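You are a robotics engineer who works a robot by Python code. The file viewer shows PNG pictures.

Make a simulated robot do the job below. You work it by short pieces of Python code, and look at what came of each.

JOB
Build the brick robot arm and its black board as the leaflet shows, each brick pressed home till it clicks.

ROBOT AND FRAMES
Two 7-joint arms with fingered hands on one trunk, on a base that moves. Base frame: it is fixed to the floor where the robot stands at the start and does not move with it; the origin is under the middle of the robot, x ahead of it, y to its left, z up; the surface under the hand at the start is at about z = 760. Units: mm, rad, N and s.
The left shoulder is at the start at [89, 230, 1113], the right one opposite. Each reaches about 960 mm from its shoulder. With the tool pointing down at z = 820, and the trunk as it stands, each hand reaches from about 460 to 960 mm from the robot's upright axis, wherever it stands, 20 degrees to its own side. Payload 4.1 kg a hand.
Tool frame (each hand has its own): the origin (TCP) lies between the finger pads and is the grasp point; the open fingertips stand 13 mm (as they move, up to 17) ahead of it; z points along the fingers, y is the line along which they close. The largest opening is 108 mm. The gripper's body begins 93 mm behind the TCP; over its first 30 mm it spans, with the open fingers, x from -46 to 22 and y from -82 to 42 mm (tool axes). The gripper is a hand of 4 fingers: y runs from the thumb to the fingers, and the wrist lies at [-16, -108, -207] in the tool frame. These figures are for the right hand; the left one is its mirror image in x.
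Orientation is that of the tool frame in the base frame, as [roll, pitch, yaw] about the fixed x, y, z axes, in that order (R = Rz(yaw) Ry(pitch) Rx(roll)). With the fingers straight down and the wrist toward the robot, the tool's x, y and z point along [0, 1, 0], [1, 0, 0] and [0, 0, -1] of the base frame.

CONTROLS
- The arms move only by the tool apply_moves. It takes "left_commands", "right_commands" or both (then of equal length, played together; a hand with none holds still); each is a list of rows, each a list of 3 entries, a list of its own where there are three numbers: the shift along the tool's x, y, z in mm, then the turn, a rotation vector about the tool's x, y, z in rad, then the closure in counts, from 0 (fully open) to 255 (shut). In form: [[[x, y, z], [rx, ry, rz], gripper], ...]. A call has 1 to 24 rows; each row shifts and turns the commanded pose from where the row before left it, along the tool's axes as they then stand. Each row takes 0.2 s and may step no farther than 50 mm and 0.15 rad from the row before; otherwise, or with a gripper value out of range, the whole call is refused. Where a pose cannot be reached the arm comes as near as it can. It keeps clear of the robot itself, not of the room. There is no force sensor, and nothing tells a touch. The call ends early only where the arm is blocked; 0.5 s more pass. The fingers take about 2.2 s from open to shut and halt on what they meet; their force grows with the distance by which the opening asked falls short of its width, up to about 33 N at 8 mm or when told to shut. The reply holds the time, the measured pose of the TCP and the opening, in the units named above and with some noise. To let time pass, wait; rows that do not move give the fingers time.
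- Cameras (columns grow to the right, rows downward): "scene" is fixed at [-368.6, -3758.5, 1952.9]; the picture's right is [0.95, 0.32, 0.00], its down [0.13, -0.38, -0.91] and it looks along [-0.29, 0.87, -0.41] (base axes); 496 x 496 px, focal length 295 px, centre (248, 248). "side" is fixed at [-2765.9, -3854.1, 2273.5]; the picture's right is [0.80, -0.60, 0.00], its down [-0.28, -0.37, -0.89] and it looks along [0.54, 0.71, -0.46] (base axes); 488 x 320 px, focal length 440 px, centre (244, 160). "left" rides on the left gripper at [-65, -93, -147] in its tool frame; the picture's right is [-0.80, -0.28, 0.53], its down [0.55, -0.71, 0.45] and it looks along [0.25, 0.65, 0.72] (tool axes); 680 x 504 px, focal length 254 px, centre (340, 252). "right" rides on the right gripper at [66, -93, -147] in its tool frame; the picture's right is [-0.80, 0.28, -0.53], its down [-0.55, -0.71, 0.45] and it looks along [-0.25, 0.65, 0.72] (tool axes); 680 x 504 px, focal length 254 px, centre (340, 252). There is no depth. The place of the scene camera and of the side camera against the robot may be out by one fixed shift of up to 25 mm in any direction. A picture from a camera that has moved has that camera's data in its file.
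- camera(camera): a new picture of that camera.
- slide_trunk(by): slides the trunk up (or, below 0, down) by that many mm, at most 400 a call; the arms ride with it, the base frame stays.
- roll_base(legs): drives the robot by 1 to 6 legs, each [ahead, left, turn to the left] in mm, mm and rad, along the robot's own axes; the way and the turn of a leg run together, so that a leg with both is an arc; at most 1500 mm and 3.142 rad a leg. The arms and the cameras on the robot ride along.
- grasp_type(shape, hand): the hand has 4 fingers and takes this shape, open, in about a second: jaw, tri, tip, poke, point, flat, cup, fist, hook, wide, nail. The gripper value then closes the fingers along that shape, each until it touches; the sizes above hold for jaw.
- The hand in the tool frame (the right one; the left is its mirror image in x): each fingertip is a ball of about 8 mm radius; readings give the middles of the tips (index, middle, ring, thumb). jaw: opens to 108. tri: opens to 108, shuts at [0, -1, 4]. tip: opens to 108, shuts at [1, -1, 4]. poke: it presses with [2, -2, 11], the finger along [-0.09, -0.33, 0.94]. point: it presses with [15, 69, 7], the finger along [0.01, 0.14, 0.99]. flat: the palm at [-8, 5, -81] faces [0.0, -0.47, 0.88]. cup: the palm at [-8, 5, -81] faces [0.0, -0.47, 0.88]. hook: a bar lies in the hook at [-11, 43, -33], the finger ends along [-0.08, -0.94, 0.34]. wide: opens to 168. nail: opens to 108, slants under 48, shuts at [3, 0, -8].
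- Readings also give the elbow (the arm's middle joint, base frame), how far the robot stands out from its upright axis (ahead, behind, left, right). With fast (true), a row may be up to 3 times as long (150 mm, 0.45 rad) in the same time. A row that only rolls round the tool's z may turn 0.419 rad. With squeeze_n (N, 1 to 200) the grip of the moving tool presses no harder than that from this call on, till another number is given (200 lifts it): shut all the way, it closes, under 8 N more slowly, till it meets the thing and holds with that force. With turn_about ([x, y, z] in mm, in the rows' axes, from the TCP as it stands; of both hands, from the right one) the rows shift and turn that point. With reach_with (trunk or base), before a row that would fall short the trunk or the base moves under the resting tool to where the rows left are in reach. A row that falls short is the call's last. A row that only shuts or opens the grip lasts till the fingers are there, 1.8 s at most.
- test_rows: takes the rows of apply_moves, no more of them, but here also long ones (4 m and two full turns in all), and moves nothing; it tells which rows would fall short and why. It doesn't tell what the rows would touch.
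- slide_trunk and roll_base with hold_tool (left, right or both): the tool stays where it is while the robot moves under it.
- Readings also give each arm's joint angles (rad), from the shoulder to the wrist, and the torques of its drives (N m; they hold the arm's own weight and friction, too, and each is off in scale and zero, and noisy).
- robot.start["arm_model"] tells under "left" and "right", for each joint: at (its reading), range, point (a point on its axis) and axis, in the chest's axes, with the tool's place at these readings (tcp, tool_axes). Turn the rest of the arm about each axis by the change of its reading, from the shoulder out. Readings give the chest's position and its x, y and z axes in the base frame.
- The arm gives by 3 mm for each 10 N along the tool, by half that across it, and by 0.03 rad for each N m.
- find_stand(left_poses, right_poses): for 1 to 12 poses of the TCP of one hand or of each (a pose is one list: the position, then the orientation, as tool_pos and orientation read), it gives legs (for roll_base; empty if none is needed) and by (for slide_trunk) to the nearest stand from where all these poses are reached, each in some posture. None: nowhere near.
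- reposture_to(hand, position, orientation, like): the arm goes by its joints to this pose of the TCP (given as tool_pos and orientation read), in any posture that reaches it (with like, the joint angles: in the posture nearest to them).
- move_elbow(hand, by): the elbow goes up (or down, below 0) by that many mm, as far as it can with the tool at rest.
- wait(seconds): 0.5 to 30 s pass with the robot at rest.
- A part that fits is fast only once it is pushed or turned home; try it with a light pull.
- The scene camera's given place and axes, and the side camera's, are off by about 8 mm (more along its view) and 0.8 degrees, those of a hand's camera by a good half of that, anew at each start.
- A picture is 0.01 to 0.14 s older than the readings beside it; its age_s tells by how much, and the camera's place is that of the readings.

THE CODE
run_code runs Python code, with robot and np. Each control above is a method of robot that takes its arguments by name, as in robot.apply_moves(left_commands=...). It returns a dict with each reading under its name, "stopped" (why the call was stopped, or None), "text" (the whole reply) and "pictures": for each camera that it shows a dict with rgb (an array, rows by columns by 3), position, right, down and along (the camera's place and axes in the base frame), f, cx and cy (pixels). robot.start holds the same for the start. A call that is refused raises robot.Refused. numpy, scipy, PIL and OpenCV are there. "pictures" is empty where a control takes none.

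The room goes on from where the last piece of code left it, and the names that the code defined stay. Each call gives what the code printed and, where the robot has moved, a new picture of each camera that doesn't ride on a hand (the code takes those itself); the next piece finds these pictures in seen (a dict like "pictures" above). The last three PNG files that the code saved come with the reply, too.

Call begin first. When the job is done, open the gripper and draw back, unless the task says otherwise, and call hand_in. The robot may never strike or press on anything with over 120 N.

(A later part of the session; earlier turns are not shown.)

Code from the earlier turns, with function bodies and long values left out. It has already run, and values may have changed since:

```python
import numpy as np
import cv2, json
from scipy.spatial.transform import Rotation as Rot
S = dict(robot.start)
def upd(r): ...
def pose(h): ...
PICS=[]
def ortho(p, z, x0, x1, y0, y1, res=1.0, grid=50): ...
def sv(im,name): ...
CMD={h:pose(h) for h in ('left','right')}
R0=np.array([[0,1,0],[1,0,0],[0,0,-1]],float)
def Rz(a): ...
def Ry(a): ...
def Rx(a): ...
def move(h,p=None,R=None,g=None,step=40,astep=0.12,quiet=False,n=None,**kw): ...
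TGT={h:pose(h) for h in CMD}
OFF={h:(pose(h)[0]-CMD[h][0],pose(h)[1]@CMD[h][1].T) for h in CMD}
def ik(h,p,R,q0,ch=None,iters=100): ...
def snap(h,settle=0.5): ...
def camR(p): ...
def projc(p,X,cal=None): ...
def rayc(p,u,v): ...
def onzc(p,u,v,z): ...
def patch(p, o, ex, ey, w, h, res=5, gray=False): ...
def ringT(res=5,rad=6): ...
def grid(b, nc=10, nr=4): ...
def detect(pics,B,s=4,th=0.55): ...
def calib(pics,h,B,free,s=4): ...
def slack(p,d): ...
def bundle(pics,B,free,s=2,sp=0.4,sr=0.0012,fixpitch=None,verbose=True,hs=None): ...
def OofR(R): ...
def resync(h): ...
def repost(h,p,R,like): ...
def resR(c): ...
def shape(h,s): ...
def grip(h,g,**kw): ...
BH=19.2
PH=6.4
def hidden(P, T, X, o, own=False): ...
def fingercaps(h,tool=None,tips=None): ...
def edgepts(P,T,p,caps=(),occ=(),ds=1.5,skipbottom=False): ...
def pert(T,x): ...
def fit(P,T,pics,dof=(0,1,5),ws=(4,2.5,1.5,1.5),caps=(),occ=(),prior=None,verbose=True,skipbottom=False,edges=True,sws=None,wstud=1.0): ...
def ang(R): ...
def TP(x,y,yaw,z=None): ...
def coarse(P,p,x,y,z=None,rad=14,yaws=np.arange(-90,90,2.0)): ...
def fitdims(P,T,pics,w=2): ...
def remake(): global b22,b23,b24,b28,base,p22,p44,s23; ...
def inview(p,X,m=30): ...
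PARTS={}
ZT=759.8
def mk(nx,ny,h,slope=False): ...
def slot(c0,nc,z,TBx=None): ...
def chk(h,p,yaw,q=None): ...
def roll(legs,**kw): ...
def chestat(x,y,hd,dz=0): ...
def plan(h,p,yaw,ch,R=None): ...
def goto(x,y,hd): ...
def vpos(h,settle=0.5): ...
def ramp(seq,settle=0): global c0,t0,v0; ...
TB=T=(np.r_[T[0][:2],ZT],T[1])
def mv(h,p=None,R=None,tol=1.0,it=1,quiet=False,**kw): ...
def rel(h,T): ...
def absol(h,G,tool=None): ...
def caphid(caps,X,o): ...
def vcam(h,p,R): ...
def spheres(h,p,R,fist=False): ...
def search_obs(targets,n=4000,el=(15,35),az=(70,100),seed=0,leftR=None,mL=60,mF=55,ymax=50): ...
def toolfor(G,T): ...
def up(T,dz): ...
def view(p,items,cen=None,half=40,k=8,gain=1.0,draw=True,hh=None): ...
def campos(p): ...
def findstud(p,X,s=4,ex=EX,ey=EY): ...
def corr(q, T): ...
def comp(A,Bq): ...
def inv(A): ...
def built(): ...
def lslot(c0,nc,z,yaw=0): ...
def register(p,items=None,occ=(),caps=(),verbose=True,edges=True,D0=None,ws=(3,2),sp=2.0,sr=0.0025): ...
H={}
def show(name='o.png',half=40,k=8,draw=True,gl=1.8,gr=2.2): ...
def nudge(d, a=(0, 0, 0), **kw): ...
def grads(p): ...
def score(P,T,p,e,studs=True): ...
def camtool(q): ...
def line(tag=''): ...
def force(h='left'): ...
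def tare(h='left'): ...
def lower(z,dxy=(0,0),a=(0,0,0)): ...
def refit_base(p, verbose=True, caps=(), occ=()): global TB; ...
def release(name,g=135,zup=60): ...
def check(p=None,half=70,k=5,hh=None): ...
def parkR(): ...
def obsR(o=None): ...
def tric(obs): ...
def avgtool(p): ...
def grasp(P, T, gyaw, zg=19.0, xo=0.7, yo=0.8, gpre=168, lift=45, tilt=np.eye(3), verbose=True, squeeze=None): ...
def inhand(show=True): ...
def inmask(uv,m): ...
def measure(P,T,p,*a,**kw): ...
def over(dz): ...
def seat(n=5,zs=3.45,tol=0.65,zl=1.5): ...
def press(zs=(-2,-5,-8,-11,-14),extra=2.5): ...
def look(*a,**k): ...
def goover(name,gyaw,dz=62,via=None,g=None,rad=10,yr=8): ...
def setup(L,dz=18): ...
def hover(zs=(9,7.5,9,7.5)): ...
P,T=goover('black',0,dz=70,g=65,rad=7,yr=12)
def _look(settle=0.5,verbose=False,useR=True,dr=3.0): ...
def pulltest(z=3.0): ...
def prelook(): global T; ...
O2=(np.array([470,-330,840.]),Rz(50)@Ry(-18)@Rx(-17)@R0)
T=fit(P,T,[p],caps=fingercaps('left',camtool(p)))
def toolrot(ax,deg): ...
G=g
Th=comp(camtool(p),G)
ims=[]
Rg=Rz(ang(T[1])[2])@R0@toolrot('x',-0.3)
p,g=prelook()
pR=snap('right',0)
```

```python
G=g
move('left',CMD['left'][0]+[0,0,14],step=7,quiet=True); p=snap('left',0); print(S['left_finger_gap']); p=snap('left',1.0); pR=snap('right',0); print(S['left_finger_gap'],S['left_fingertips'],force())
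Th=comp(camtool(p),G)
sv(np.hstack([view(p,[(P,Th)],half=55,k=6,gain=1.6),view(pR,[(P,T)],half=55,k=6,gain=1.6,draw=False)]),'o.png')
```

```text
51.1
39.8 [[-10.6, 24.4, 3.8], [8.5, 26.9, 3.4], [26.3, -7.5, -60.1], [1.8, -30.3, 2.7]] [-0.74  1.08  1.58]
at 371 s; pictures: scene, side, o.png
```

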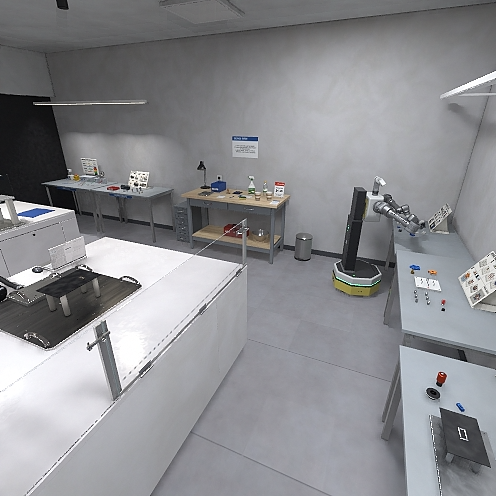

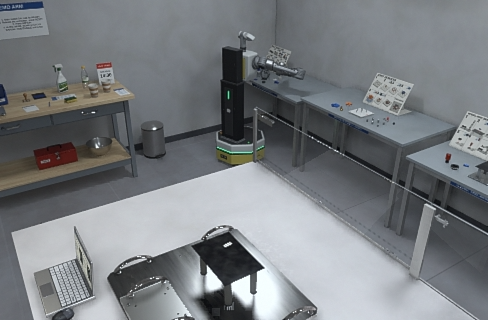

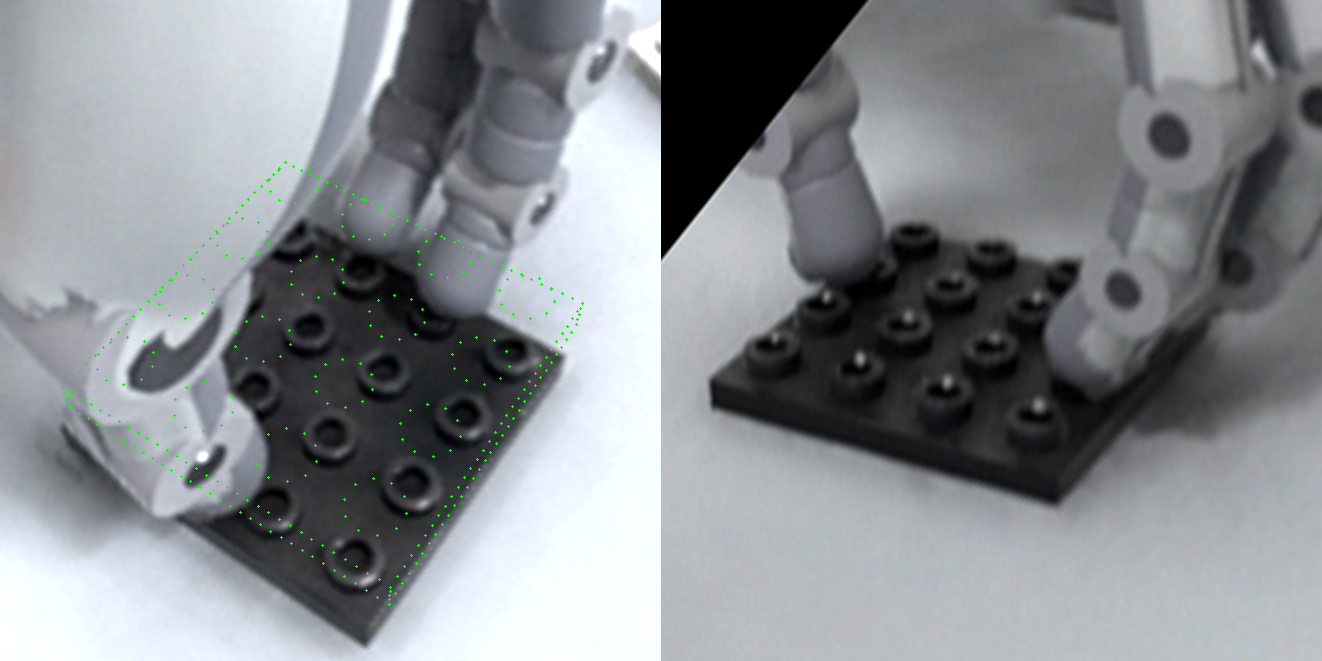

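```python
grip('left',80,squeeze_n=200); TGT['left']=(CMD['left'][0]+OFF['left'][0],OFF['left'][1]@CMD['left'][1])
mv('left',[420,-60,880],Rz(-20)@R0); mv('right',[480,-400,920],O2[1],quiet=True); mv('right',[520,-560,930],Rz(20)@R0)
goto(-320,-330,10); print(S['left_elbow'])
mv('left',[300,-20,880],Rz(-10)@R0)
p=snap('left'); T,sc=coarse(P,p,385,-83,rad=9,yaws=np.arange(-50,-35,1.)); T=fit(P,T,[p],caps=fingercaps('left',camtool(p))); PARTS['black']=(P,T)
sv(ortho(p,ZT,180,460,-260,80,3.2,grid=20),'o.png'); pe=p
```

```text
left at [419.3 -61.6 880.9] e [-0.7 -1.6  0.9] [0.21 0.08 0.42] gap 73.9 el [148.9, 287.7, 1068.0] t 374.0
right at [ 522.8 -561.   928.5] e [ 2.8 -1.  -1.5] [ 0.47 -0.11 -0.11] gap 0.4 el [161.6, -829.8, 1195.4] t 376.8
base [-313.3, -329.3, 0.167] [224.3, -137.1, 880.1] [307.3, -640.2, 929.3] 379.0
[-30.3, 222.3, 1070.0]
left at [300.6 -19.3 880.2] e [0.6 0.7 0.2] [-0.18 -0.    0.04] gap 73.9 el [-60.1, 243.7, 1078.3] t 380.3
fit [388.12 -80.48 759.8 ] rpy [  0.     0.   -43.35] n [(154, 12)] med 0.65 sd [0.13 0.12 0.   0.   0.   0.26]
at 381 s; pictures: scene, side, o.png
```

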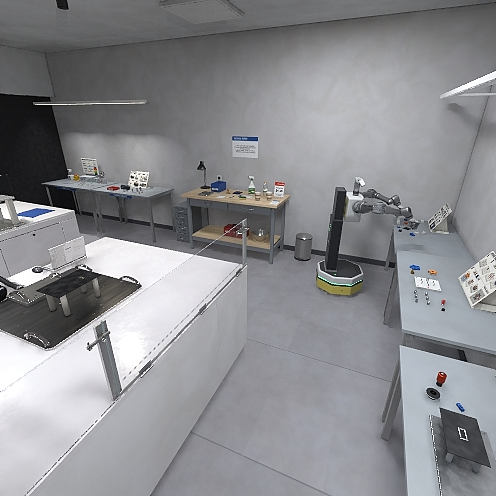

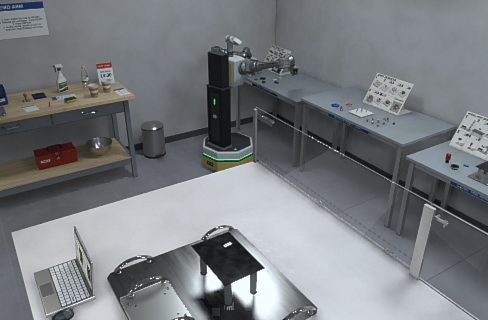

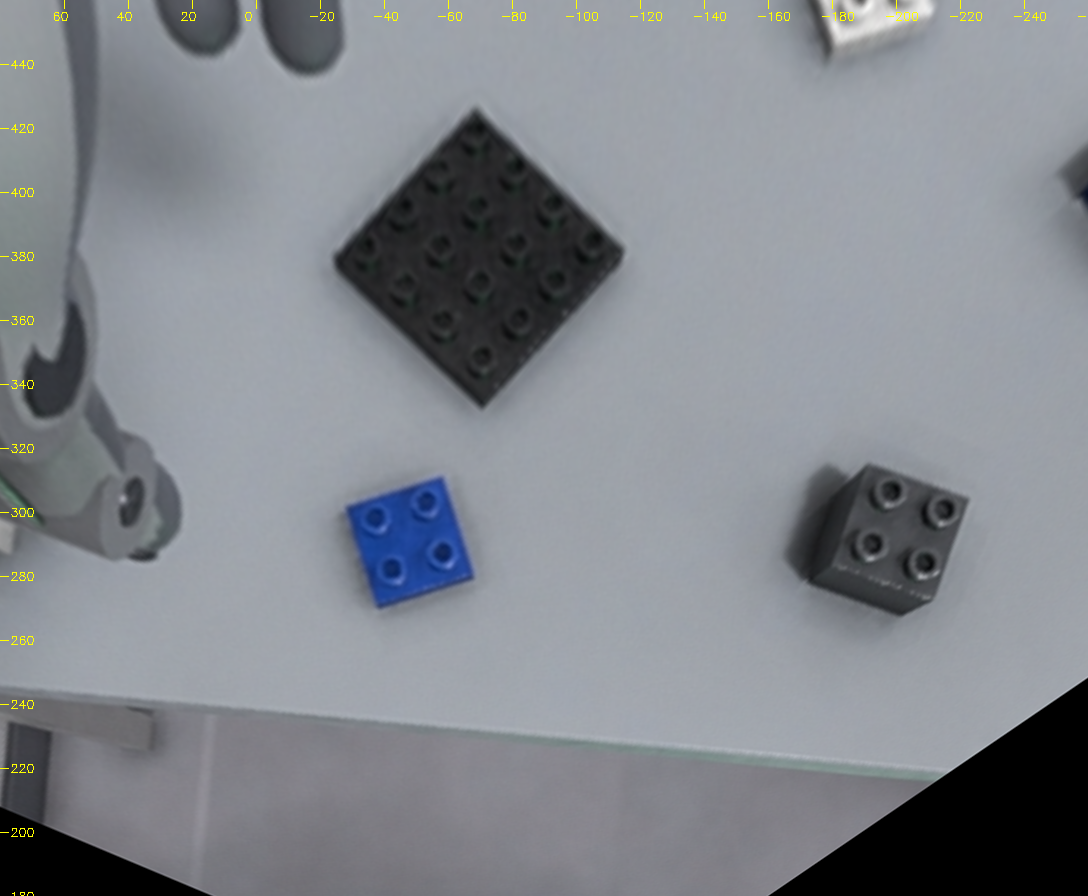

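```python
T=fit(P,TP(378.5,-69.5,-43.4),[pe],ws=(4,3,2,1.5))
def xedge(y): return 236.4+0.0948*y
Rg=Rz(ang(T[1])[2])@R0@toolrot('x',-0.8)
mv('left',T[0]+[0,0,45],Rg,quiet=True,g=76); mv('left',T[0]+[0,0,22]-Rg@[1.5,0.,0],Rg,step=8)
upd(robot.wait(seconds=0.5)); tare(); p,g=prelook()
for i in range(3):
    dz=min(4,0.5*(camtool(p)[0][2]+p['tool'][0][2])-ZT-13.2)
    move('left',CMD['left'][0]+Rg@[0.6*(g[0][0]-1.5),0.6*(g[0][1]),dz],quiet=True); p,g=prelook()
grip('left',106,squeeze_n=3); p,g=prelook(); print(S['left_finger_gap'])
sv(view(p,[(P,T)],half=55,k=6,gain=1.6),'o.png')
```

```text
fit [376.78 -69.68 759.8 ] rpy [  0.    0.  -43.4] n [(207, 16)] med 0.49 sd [0.08 0.07 0.   0.   0.   0.17]
left at [376.4 -70.9 781.7] e [ 0.66 -0.13 -0.1 ] [ 0.02 -0.15  0.1 ] gap 75.1 el [5.4, 184.2, 1035.7] t 383.2
part in tool [ 2.4   0.69 22.49] [-0.32  0.82  0.88] z 22.5 21.7 cmd 22.0 F [ 1.71  1.09 -0.46] [ -9.6  45.3   4.3   9.1  46.3   4.    4.4 -45.4   3. ]
part in tool [ 2.69 -1.48 20.38] [-0.31  0.91  0.05] z 20.4 18.3 cmd 18.0 F [ 2.87  0.44 -0.72] [ -9.6  45.3   4.3   9.1  46.3   4.    4.4 -45.4   3. ]
part in tool [ 4.14 -0.9  13.88] [-0.21  0.85  0.18] z 13.9 14.5 cmd 13.9 F [-0.04  0.6   0.54] [ -9.6  45.3   4.3   9.1  46.3   4.    4.4 -45.4   3. ]
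part in tool [ 0.23 -0.12 12.97] [-0.29  0.91 -0.16] z 13.0 12.5 cmd 12.9 F [0.86 0.42 0.56] [ -9.6  45.3   4.3   9.1  46.3   4.    4.4 -45.4   3. ]
part in tool [-0.39  0.55 13.21] [-0.3   0.87  0.  ] z 13.2 12.7 cmd 12.9 F [0.18 1.16 1.91] [ -9.1  38.9   3.7  10.3  40.7   4.5   4.6 -38.6   3.4]
63.2
at 389 s; pictures: scene, side, o.png
```

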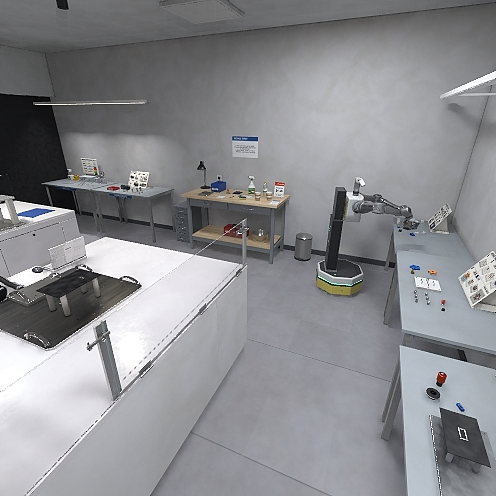

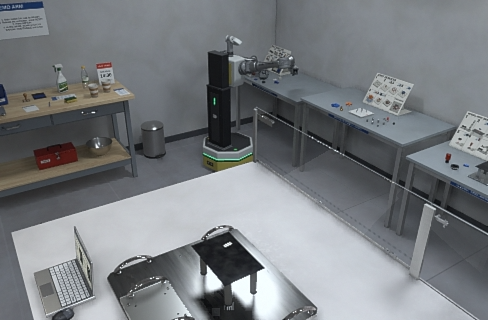

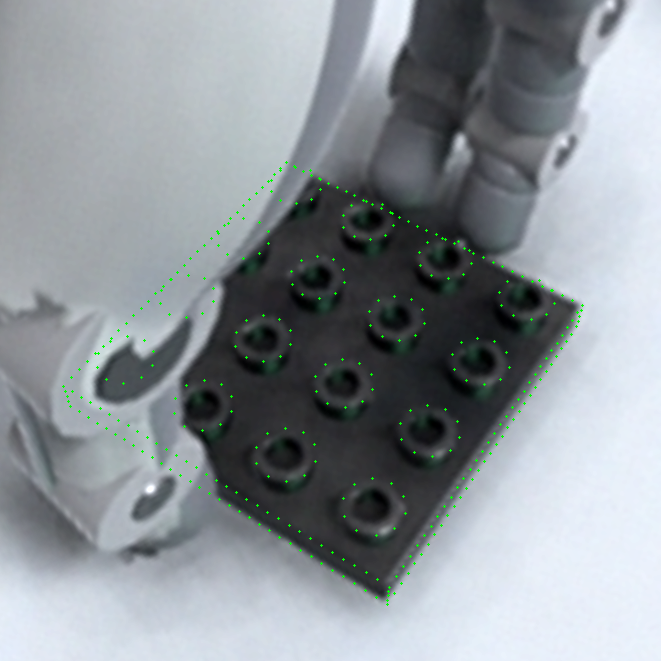

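```python
grip('left',114,squeeze_n=3); p,g=prelook()
def slide(xy,yaw,step=5):
    global T,g,p
    d=np.r_[np.array(xy)-T[0][:2],0]; dy=yaw-ang(T[1])[2]
    pc,Rc=CMD['left']; c=np.r_[T[0][:2]-OFF['left'][0][:2],pc[2]]
    move('left',c+Rz(dy)@(pc-c)+d,Rz(dy)@Rc,step=step,astep=0.05,quiet=True)
    pp=snap('left'); Tp=comp(camtool(pp),g); T=fit(P,TP(Tp[0][0],Tp[0][1],ang(Tp[1])[2]),[pp],ws=(5,4,3),caps=fingercaps('left',camtool(pp)),verbose=False)
    p,g=prelook(); print('   at',T[0],ang(T[1])[2],'inside edge',(T[0][0]-xedge(T[0][1]))*0.9955)
slide([380,-95],-25); slide([368,-118],-6)
sv(view(p,[(P,T)],half=70,k=5,gain=1.6),'o.png')
```

```text
part in tool [-0.4   0.37 13.51] [-0.31  0.92 -0.2 ] z 13.5 13.0 cmd 12.9 F [1.76 0.81 1.47] [ -8.5  37.8   3.7  10.   38.7   5.3   4.2 -38.4   3.4]
part in tool [-0.09  0.2  13.36] [ 0.11  0.71 -0.83] z 13.4 13.3 cmd 12.9 F [2.42 1.45 1.99] [ -9.6  37.3   4.4  10.   38.3   4.3   4.2 -38.4   3.4]
   at [380.23 -95.55 759.8 ] -25.87518064405093 inside edge 152.19655651501276
part in tool [ 0.06  0.26 14.1 ] [ 0.22  0.87 -0.98] z 14.1 13.9 cmd 12.9 F [5.28 1.42 0.61] [ -9.6  38.7   4.4   9.5  38.2   3.7   3.4 -37.1   2.2]
   at [ 366.83 -117.42  759.8 ] -6.380428846435452 inside edge 140.92572742205198
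at 396 s; pictures: scene, side, o.png
```

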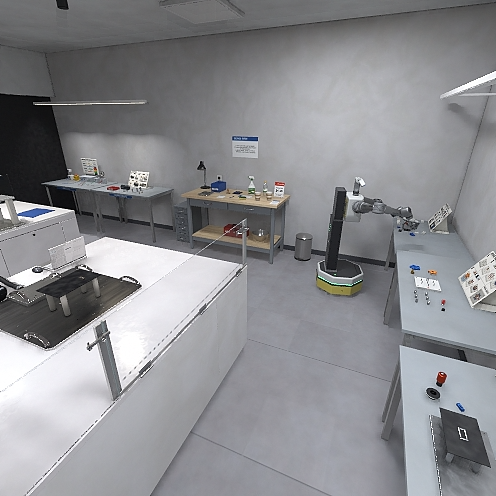

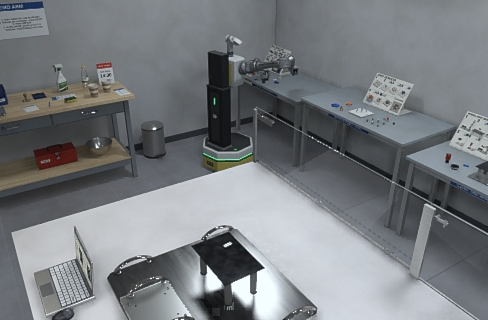

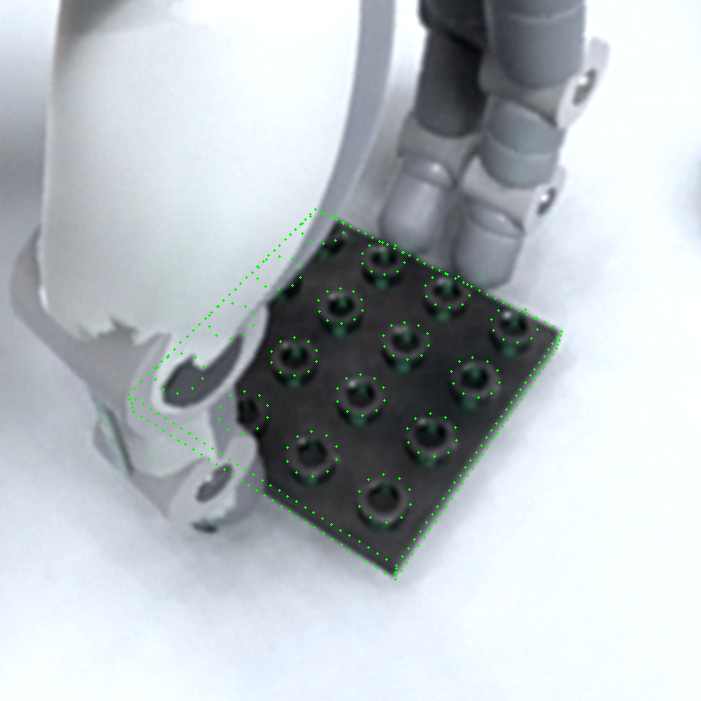

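```python
slide([315,-120],-5.4); slide([268,-121],-5.4)
grip('left',100); p,g=prelook(); slide([253,-121],-5.4,step=3)
im=ortho(p,ZT,190,310,-190,-50,7,grid=10)
for y in np.arange(-190,-50,3.): cv2.circle(im,(int((-50-y)*7),int((310-xedge(y))*7)),1,(255,0,0),-1)
sv(im,'o.png'); print(S['left_joint angles'],S['left_elbow'])
```

```text
part in tool [ 0.02  1.15 14.71] [ 0.12  0.8  -1.03] z 14.7 14.1 cmd 12.9 F [6.24 0.48 2.45] [ -8.3  37.8   4.9   9.8  38.3   5.2   4.4 -36.8   3. ]
   at [ 313.44 -120.56  759.8 ] -5.306025811181762 inside edge 88.07039472380437
part in tool [ 0.53  0.88 14.76] [ 0.15  0.86 -1.12] z 14.7 13.5 cmd 12.9 F [8.34 1.56 3.17] [ -8.3  37.8   4.9  10.1  38.    3.7   3.9 -37.9   3. ]
   at [ 270.18 -120.18  759.8 ] -5.415617428532174 inside edge 44.96912607164429
part in tool [ 0.14  0.07 12.36] [ 0.18  0.76 -0.61] z 12.4 13.5 cmd 12.9 F [7.5  0.4  1.09] [ -8.9  39.4   5.    9.9  40.    4.5   3.1 -41.6   3.4]
part in tool [ 0.87  2.26 14.79] [ 0.18  0.82 -0.84] z 14.8 13.3 cmd 12.9 F [8.71 0.79 2.24] [ -8.9  39.4   5.    9.9  40.    4.5   3.1 -41.6   3.4]
   at [ 254.94 -120.6   759.8 ] -5.692806198049884 inside edge 29.835829527633997
[0.953, 0.897, -1.234, 2.187, 0.532, -1.3, 1.3] [-31.8, 197.0, 971.1]
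at 407 s; pictures: scene, side, o.png
```

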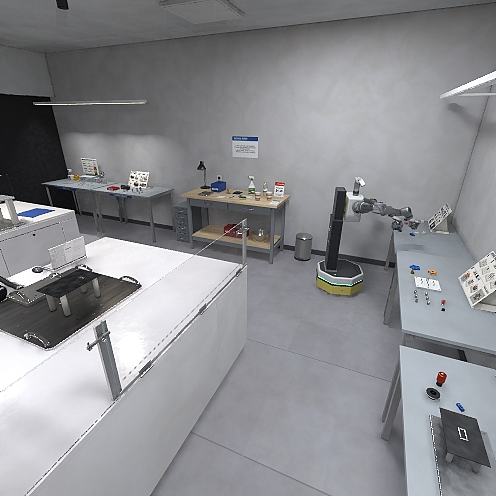

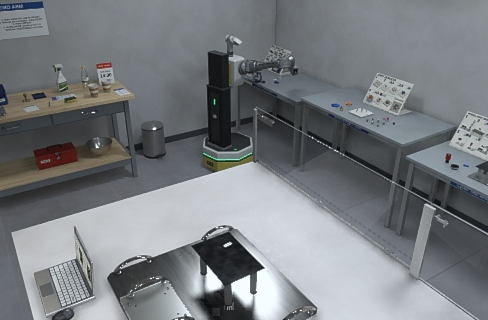

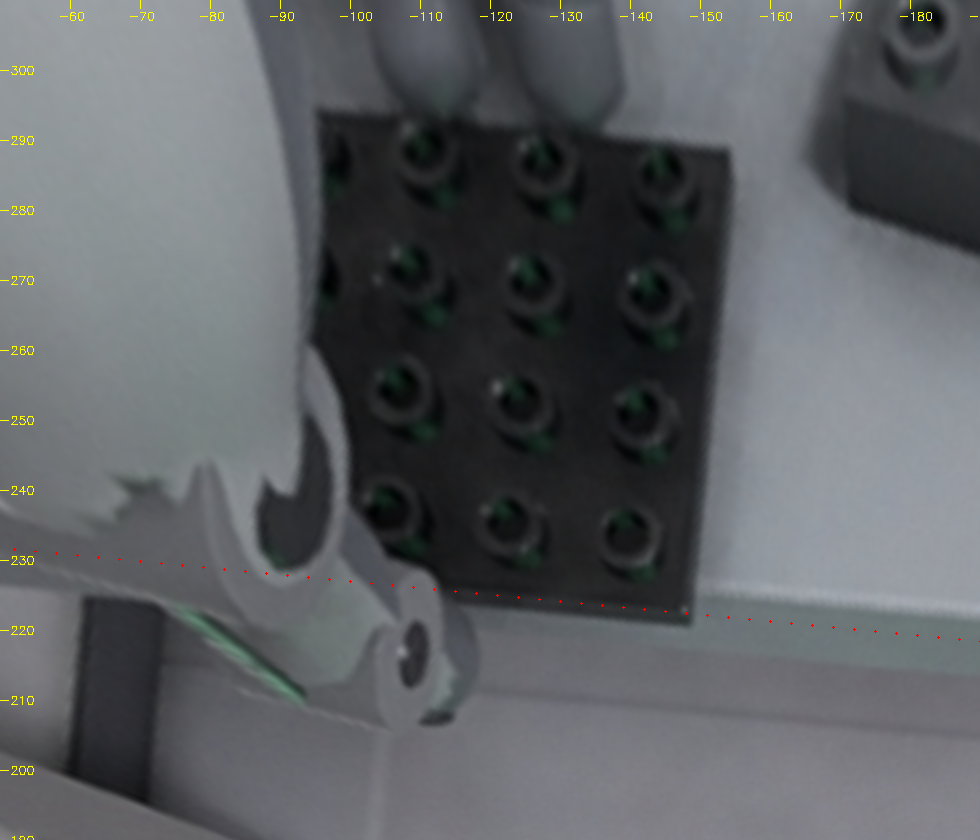

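```python
def xedge(y): return 238.9+0.0948*y
slide([245,-121.5],-5.4,step=2.5); slide([xedge(-122)+10,-122],-5.4,step=2)
im=ortho(p,ZT,190,310,-190,-50,7,grid=10)
for y in np.arange(-190,-50,3.): cv2.circle(im,(int((-50-y)*7),int((310-xedge(y))*7)),1,(255,0,0),-1)
sv(im,'o.png'); print(S['left_joint angles'],S['left_elbow'])
```

```text
part in tool [ 0.52  1.12 12.65] [ 0.14  0.76 -0.14] z 12.6 13.6 cmd 12.9 F [8.61 1.4  2.38] [ -8.9  39.4   5.    9.9  40.    4.5   3.1 -41.6   3.4]
   at [ 243.31 -120.2   759.8 ] -4.499256996113381 inside edge 15.73030314164959
part in tool [ 1.4   1.3  12.68] [ 0.04  0.66 -0.45] z 12.7 13.9 cmd 12.9 F [9.23 1.19 1.67] [ -9.   41.5   5.    9.9  40.    4.5   3.1 -41.6   3.4]
   at [ 236.12 -121.05  759.8 ] -5.825397204650003 inside edge 8.655486273758697
[0.934, 0.908, -1.239, 2.236, 0.513, -1.326, 1.314] [-39.6, 203.4, 968.9]
at 412 s; pictures: scene, side, o.png
```

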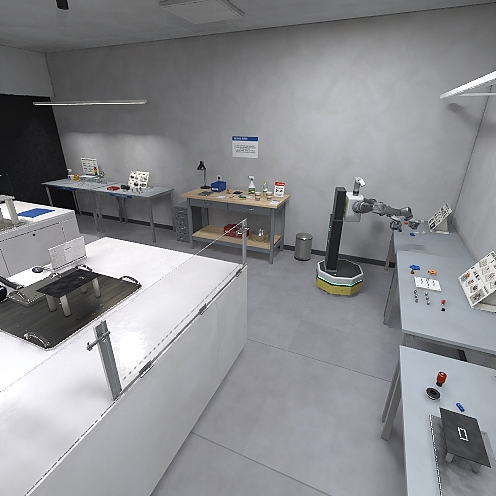

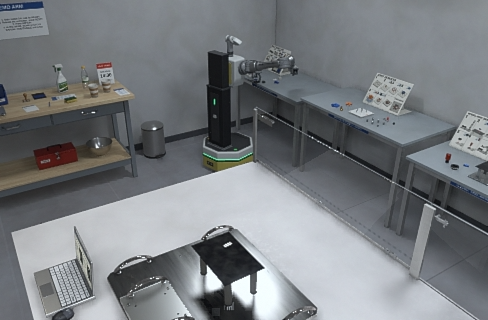

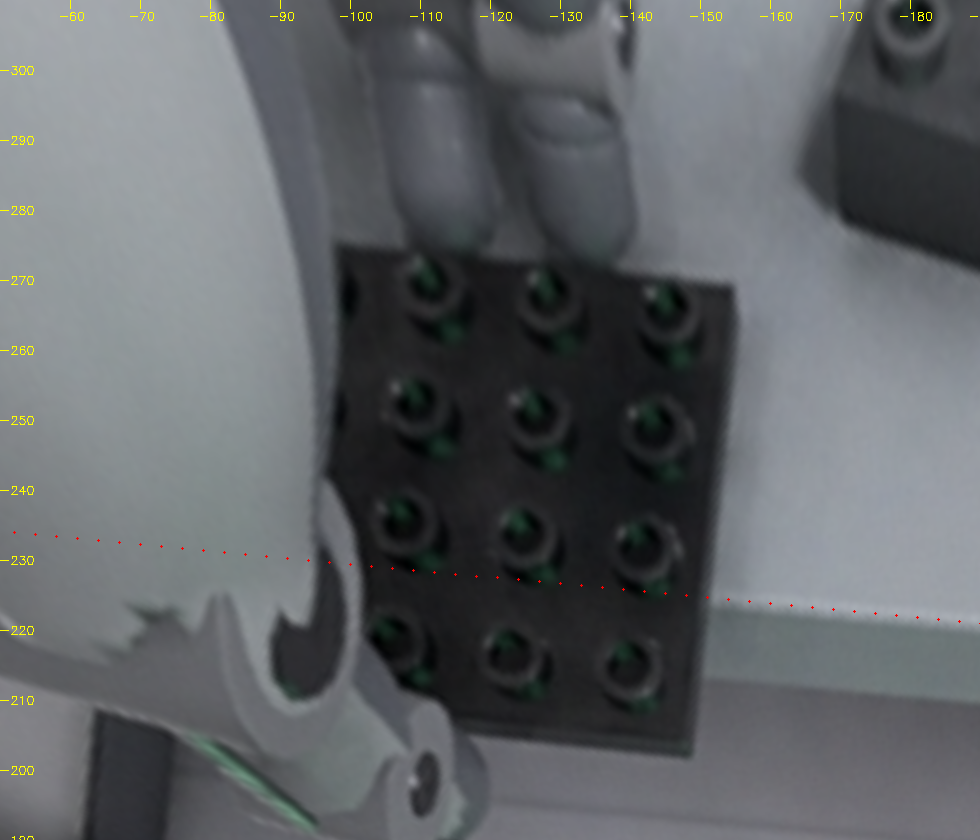

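```python
grip('left',75,squeeze_n=200); move('left',CMD['left'][0]+[0,0,45],step=10,quiet=True); TGT['left']=(CMD['left'][0]+OFF['left'][0],OFF['left'][1]@CMD['left'][1])
Rg=Rz(-95.6)@R0
mv('left',[215,-119,825],Rg); shape('left','tip')
for gg in (104,65): grip('left',gg); upd(robot.wait(seconds=0.5)); print(S['left_finger_gap'],S['left_fingertips'])
mv('left',[215,-119,795],Rg,step=10); p=snap('left'); T=fit(P,T,[p],ws=(4,3,2,1.5),caps=fingercaps('left',camtool(p)))
print(S['left_joint angles'])
im=ortho(p,ZT,180,300,-190,-50,6,grid=10)
for y in np.arange(-190,-50,3.): cv2.circle(im,(int((-50-y)*6),int((300-xedge(y))*6)),1,(255,0,0),-1)
sv(im,'o.png'); sv(view(p,[(P,T)],half=60,k=5,gain=1.5),'o2.png')
```

```text
left at [ 213.3 -119.3  825.6] e [-1.7 -0.3  0.6] [-0.41  0.27 -0.13] gap 77.2 el [-20.8, 211.5, 1075.9] t 417.3
65.6 [[-0.1, 38.5, 4.0], [9.9, -3.2, -51.3], [27.0, -8.2, -59.8], [3.6, -40.2, 2.0]]
83.3 [[0.2, 48.2, 4.3], [9.9, -3.2, -51.3], [27.0, -8.2, -59.8], [5.6, -48.1, 3.3]]
left at [ 213.4 -118.7  795.1] e [-1.6  0.3  0.1] [0.34 0.2  0.04] gap 83.3 el [-17.0, 210.0, 1058.7] t 423.7
fit [ 236.57 -124.    759.8 ] rpy [ 0.    0.   -5.99] n [(124, 7)] med 0.32 sd [0.08 0.1  0.   0.   0.   0.23]
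[1.185, 1.002, -1.199, 1.934, 1.908, -1.026, -0.822]
at 424 s; pictures: scene, side, o.png, o2.png
```

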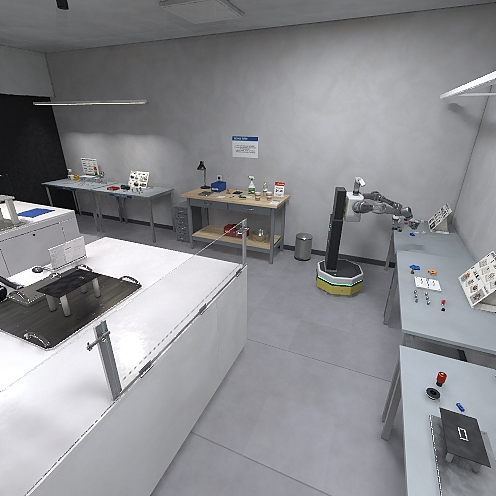

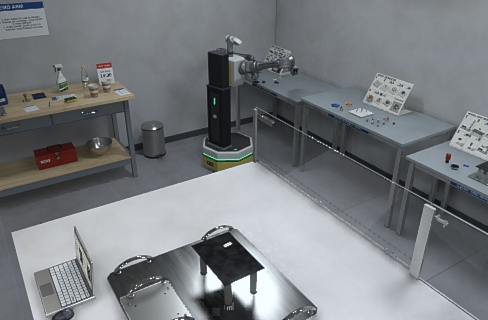

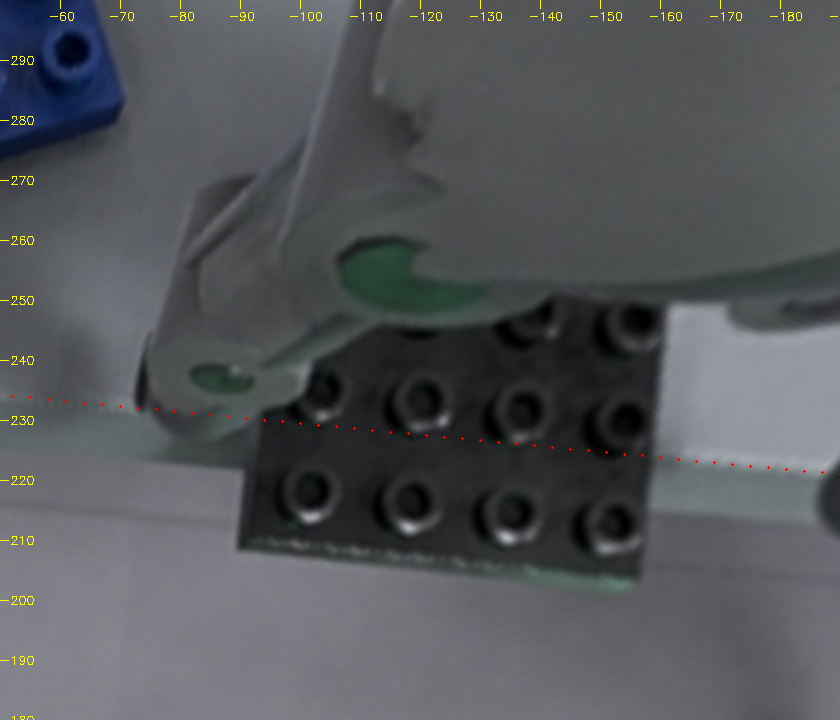

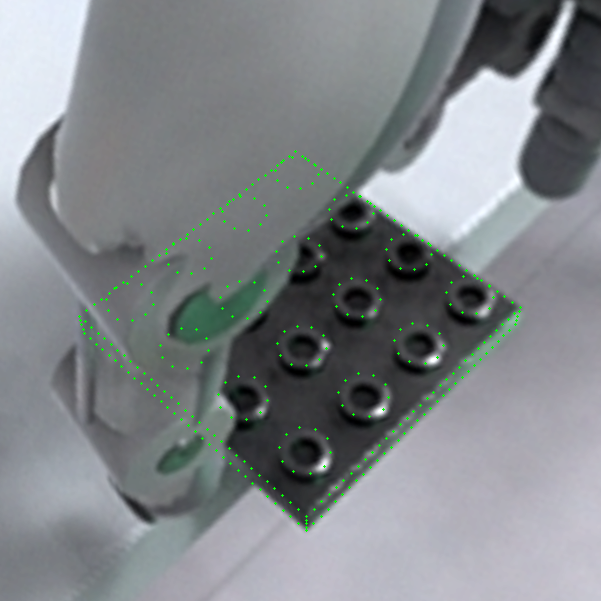

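```python
grip('left',78)
def edgegoal(T,off,zc=3.2,skew=2.6,tip=(1.8,-0.8,3.2),pitch=-1.2):
    Rg=Rz(ang(T[1])[2]-90+skew)@R0@toolrot('x',pitch)
    return T[0]+T[1]@[-off,0,zc]-Rg@np.array(tip),Rg
def servo_to(goalf,dz,n=3,tol=0.8):
    global T,p,g
    for i in range(n+1):
        p=snap('left'); ct=camtool(p); T=fit(P,T,[p],caps=fingercaps('left',ct),ws=(2.5,1.5),verbose=False); pg,Rg=goalf(T); pg=pg+[0,0,dz]
        cur=ct[0].copy(); zz=0.5*(ct[0][2]+p['tool'][0][2]); ry=(T[0]-campos(p)); ry/=-ry[2]
        cur=cur+ry*(ct[0][2]-zz)*1.0*np.array([1,1,1])*1.0 if False else cur
        e=cur-pg; e[2]=zz-pg[2]; ea=Rot.from_matrix(ct[1]@Rg.T).as_rotvec(); g=comp(inv(ct),T)
        print('err',e,np.degrees(ea),'F',force(),'part',T[0][:2],round(ang(T[1])[2],1))
        if i==n or np.abs(e).max()<tol: break
        d=-e*(1.0 if i==0 and abs(e[2])>3 else 0.7); 
        if i==0: d[:2]*=0.7
        if np.linalg.norm(d)<1.1: d*=1.1/np.linalg.norm(d)
        move('left',CMD['left'][0]+d,Rot.from_rotvec(-0.7*ea).as_matrix()@CMD['left'][1],quiet=True,step=5)
    TGT['left']=(CMD['left'][0]+OFF['left'][0],OFF['left'][1]@CMD['left'][1])
gf=lambda T: edgegoal(T,21.0)
pg,Rg=gf(T); mv('left',pg+[0,0,22],Rg,step=8); upd(robot.wait(seconds=0.5)); tare()
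servo_to(gf,16,n=2); servo_to(gf,0,n=3); print(S['left_fingertips'])
sv(view(p,[(P,T)],half=60,k=6,gain=1.5),'o2.png')
```

```text
left at [ 212.7 -121.9  787. ] e [-1.14  0.53 -1.22] [ 0.14  0.05 -0.1 ] gap 78.3 el [-18.9, 215.1, 1056.7] t 425.6
err [-1.58 -0.99  5.93] [-0.03  0.07 -0.3 ] F [ 0.55 -0.35 -0.47] part [ 236.98 -124.6 ] -5.9
err [ 1.34  1.11 -1.08] [ 0.18 -0.26  0.72] F [ 1.14 -1.44 -0.58] part [ 235.96 -124.16] -6.4
err [-0.1 -1.5  1.2] [ 0.12 -0.11  0.11] F [ 0.31 -0.57  0.12] part [ 235.08 -124.68] -6.2
err [-0.12 -1.49 17.15] [ 0.12 -0.11  0.1 ] F [-0.12 -0.44  0.02] part [ 235.08 -124.82] -6.2
err [0.13 0.46 0.14] [-0.24  0.03 -1.16] F [ 2.05 -2.23 -1.65] part [ 236.63 -124.82] -5.0
[[-0.4, 45.2, 5.1], [10.1, -4.2, -50.0], [26.8, -8.1, -59.2], [4.4, -45.5, 3.3]]
at 431 s; pictures: scene, side, o2.png
```

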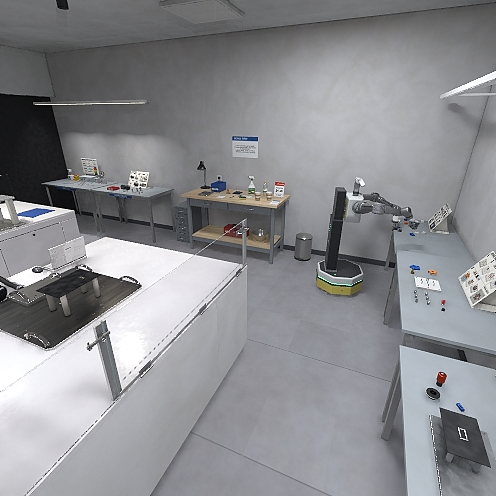

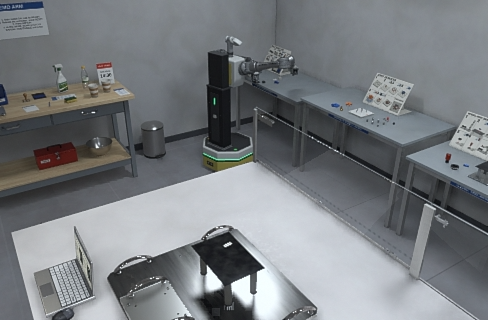

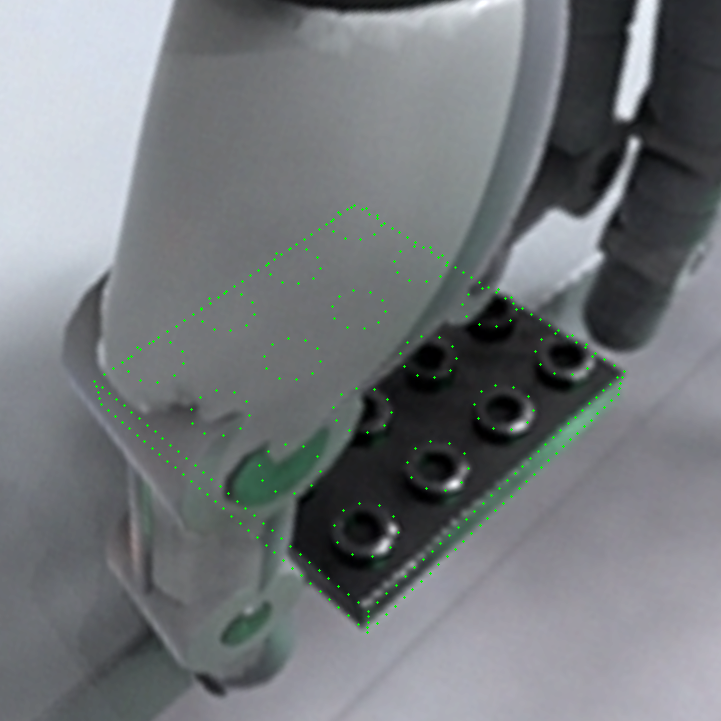

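```python
grip('left',96); grip('left',255,squeeze_n=6); upd(robot.wait(seconds=0.5)); print(S['left_finger_gap'],S['left_fingertips'])
grip('left',255,squeeze_n=14); p,g=prelook(); print(S['left_finger_gap'])
H.clear(); H.update(P=P,G=g); p0=p
move('left',CMD['left'][0]+[0,0,4],step=2,quiet=True); inhand(False); p1=PICS[-1]
sv(np.hstack([view(p0,[(P,T)],half=55,k=6,gain=1.6),view(p1,[(P,comp(camtool(p1),H['G']))],half=55,k=6,gain=1.6)]),'o.png')
```

```text
61.5 [[-0.6, 34.9, 3.8], [8.6, -3.1, -57.9], [26.6, -7.4, -67.1], [3.6, -40.3, 3.2]]
part in tool [22.8   0.75  6.92] [ 1.45  0.05 87.27] z 6.9 6.2 cmd 5.5 F [ 2.85 -1.77 -2.44] [ -0.8  34.9   3.8   8.7  -2.5 -62.5   4.3 -39.2   2.7]
59.5
fit [ 235.91 -122.87  762.68] rpy [ 1.06  3.07 -5.72] n [(97, 3)] med 0.21 sd [0.31 0.48 0.5  0.56 1.11 0.25]
G [22.5  -0.5   6.82] [ 2.38  3.05 87.92] gap 58.6 [[0.6, 34.9, 3.6], [8.7, -2.5, -62.5], [26.8, -4.2, -70.9], [4.3, -39.2, 2.7]]
at 436 s; pictures: scene, side, o.png
```

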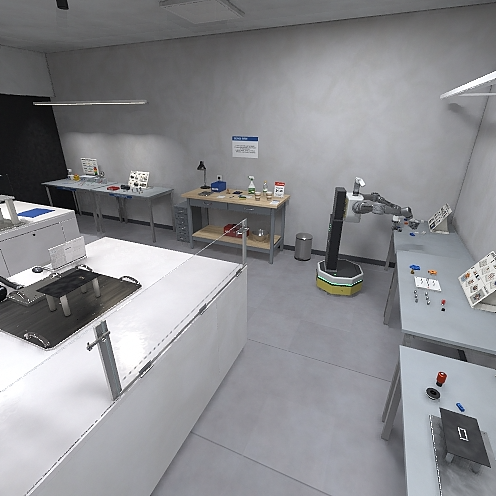

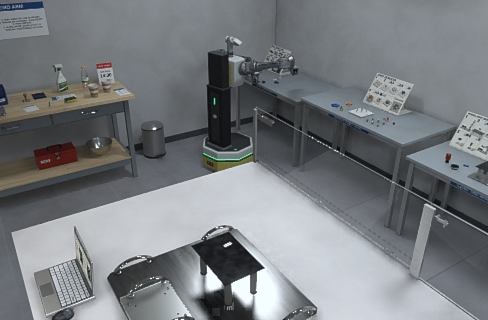

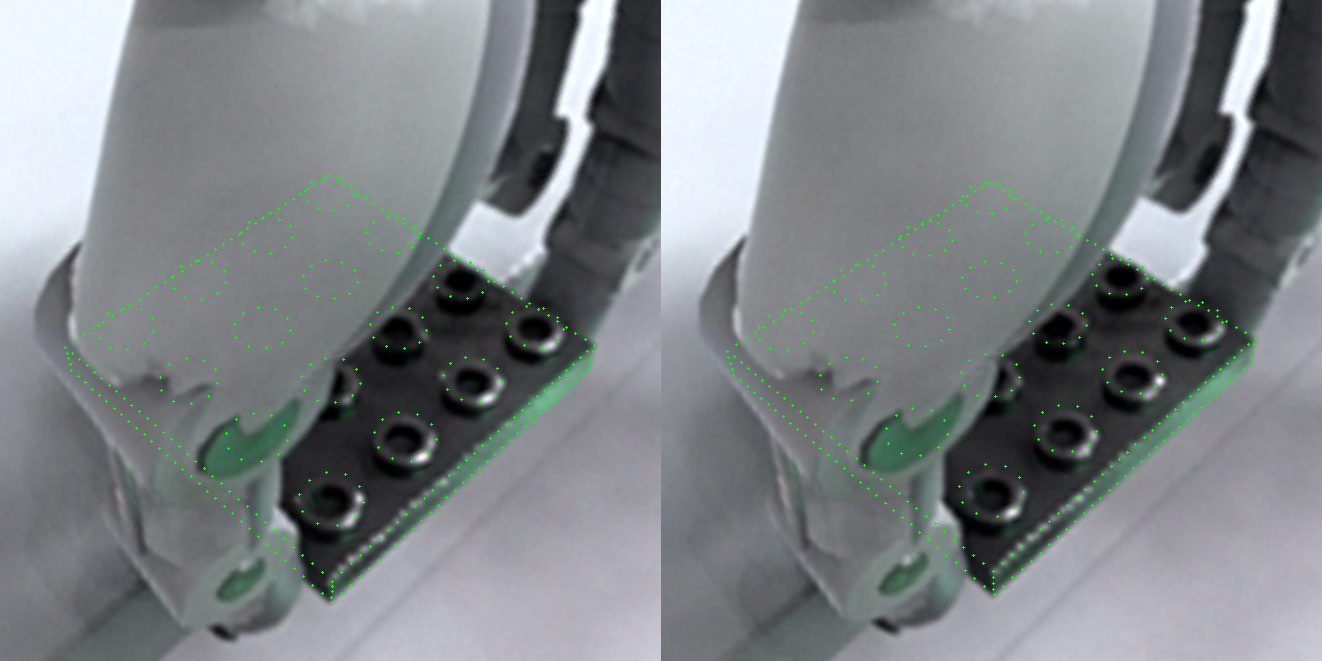

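```python
move('left',CMD['left'][0]+[0,0,14],step=4,quiet=True); inhand(False)
move('left',CMD['left'][0]+[90,0,6],step=15,quiet=True); inhand(False); upd(robot.wait(seconds=3)); inhand(False); p1=PICS[-1]
TGT['left']=(CMD['left'][0]+OFF['left'][0],OFF['left'][1]@CMD['left'][1])
pR=snap('right',0)
sv(np.hstack([view(p1,[(P,comp(camtool(p1),H['G']))],half=55,k=6,gain=1.6),view(pR,[(P,comp(camtool(p1),H['G']))],half=55,k=6,gain=1.6)]),'o.png')
```

```text
fit [ 237.43 -123.3   775.02] rpy [ 1.44  5.05 -5.81] n [(96, 3)] med 0.22 sd [0.3  0.48 0.52 0.51 0.9  0.25]
G [21.93 -1.13  6.7 ] [ 2.82  5.07 87.86] gap 58.7 [[0.6, 34.9, 3.6], [8.7, -2.5, -62.5], [26.8, -4.2, -70.9], [4.3, -39.2, 2.7]]
fit [ 324.82 -122.51  781.45] rpy [ 1.24  6.54 -5.79] n [(96, 3)] med 0.14 sd [0.28 0.48 0.52 0.51 0.84 0.24]
G [21.55 -1.32  6.57] [ 2.61  6.57 88.02] gap 58.8 [[0.6, 34.9, 3.6], [8.7, -2.5, -62.5], [26.8, -4.2, -70.9], [4.3, -39.2, 2.7]]
fit [ 324.81 -122.17  781.56] rpy [ 1.56  6.69 -5.7 ] n [(95, 3)] med 0.17 sd [0.29 0.49 0.52 0.58 0.85 0.26]
G [21.5  -1.64  6.45] [ 2.92  6.71 88.1 ] gap 58.5 [[0.6, 34.9, 3.6], [8.7, -2.5, -62.5], [26.8, -4.2, -70.9], [4.3, -39.2, 2.7]]
at 444 s; pictures: scene, side, o.png
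```

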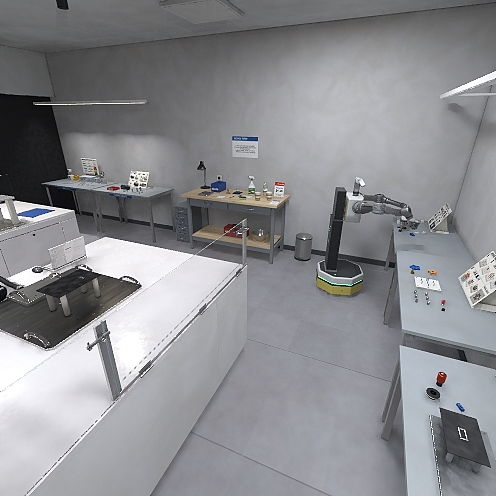

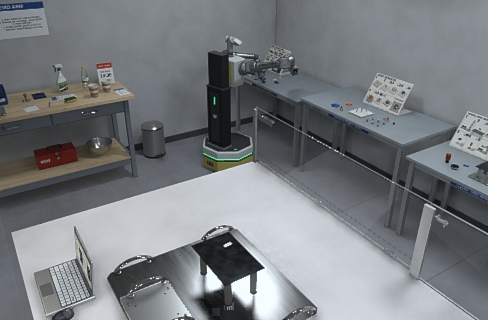

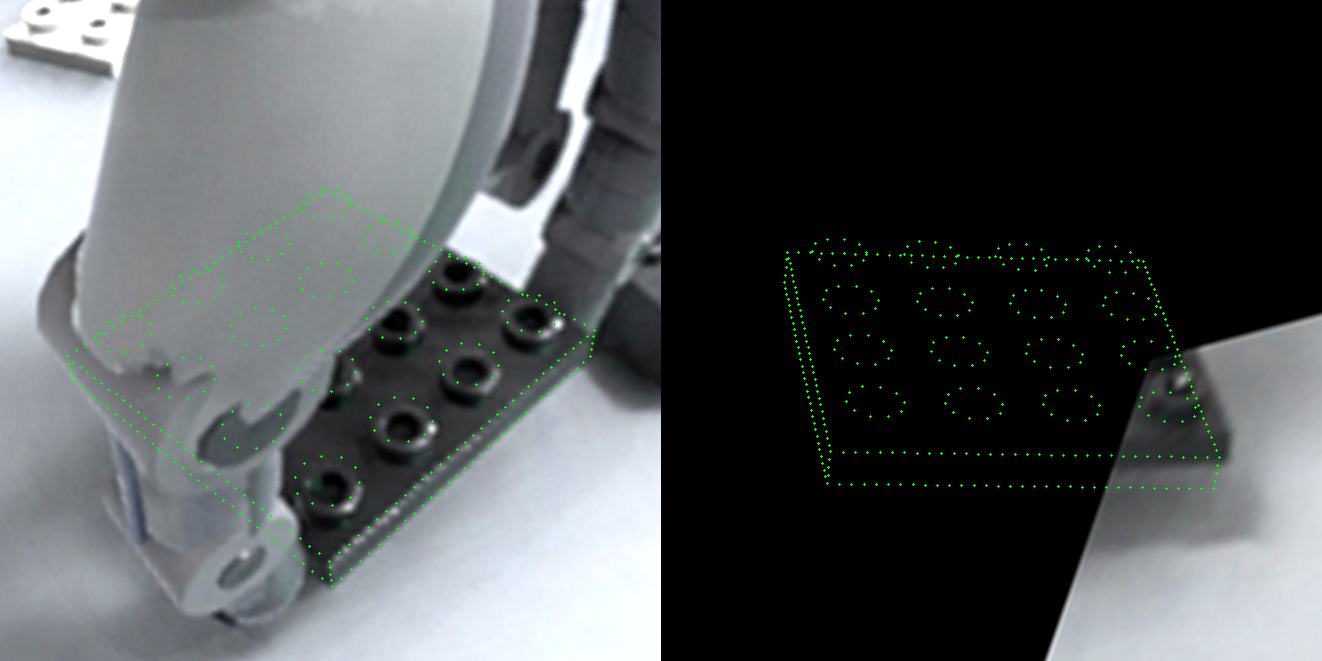

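```python
mv('left',[300,-100,860],Rz(-50)@R0,step=20,astep=0.08)
goto(-110,-278,12)
mv('left',[480,200,875],Rz(-7)@R0,step=25,astep=0.08)
p=snap('left'); refit_base(p,caps=fingercaps('left'),occ=[(P,comp(camtool(p),H['G']))]); inhand(False)
H['L']=lslot(0,4,PH+BH,90); Tt=comp(TB,H['L']); pt,Rt_=toolfor(H['G'],up(Tt,30)); print(pt,ang(Rt_@R0.T))
sv(cv2.resize(p['rgb'],None,fx=1.5,fy=1.5,interpolation=cv2.INTER_CUBIC),'left.png')
```

```text
left at [302.1 -99.4 860.5] e [2.1 0.6 0.5] [-0.08 -0.14 -0.35] gap 58.5 el [-21.1, 212.7, 1113.6] t 446.8
base [-110.6, -277.0, 0.213] [492.2, -20.8, 860.6] [520.1, -562.1, 929.8] 449.7
left at [478.3 198.6 876. ] e [-1.7 -1.4  1. ] [-0.35 -0.05  0.08] gap 58.5 el [44.6, 332.6, 1135.7] t 452.0
plate [501.12 202.79 760.35] [ 0.38 -0.08 -6.84] n (277, 15) med 0.22
fit [480.14 222.33 869.39] rpy [ 1.92  2.42 80.46] n [(96, 3)] med 0.13 sd [0.45 0.23 0.49 0.81 0.52 0.25]
G [22.75 -0.88  6.52] [ 2.04  2.28 87.59] gap 58.5 [[0.4, 34.1, 3.8], [8.7, -2.5, -62.5], [26.8, -4.2, -70.9], [4.1, -40.4, 3.3]]
[505.73 227.48 821.07] [ 2.19 -2.13 -4.44]
at 453 s; pictures: scene, side, left.png
```

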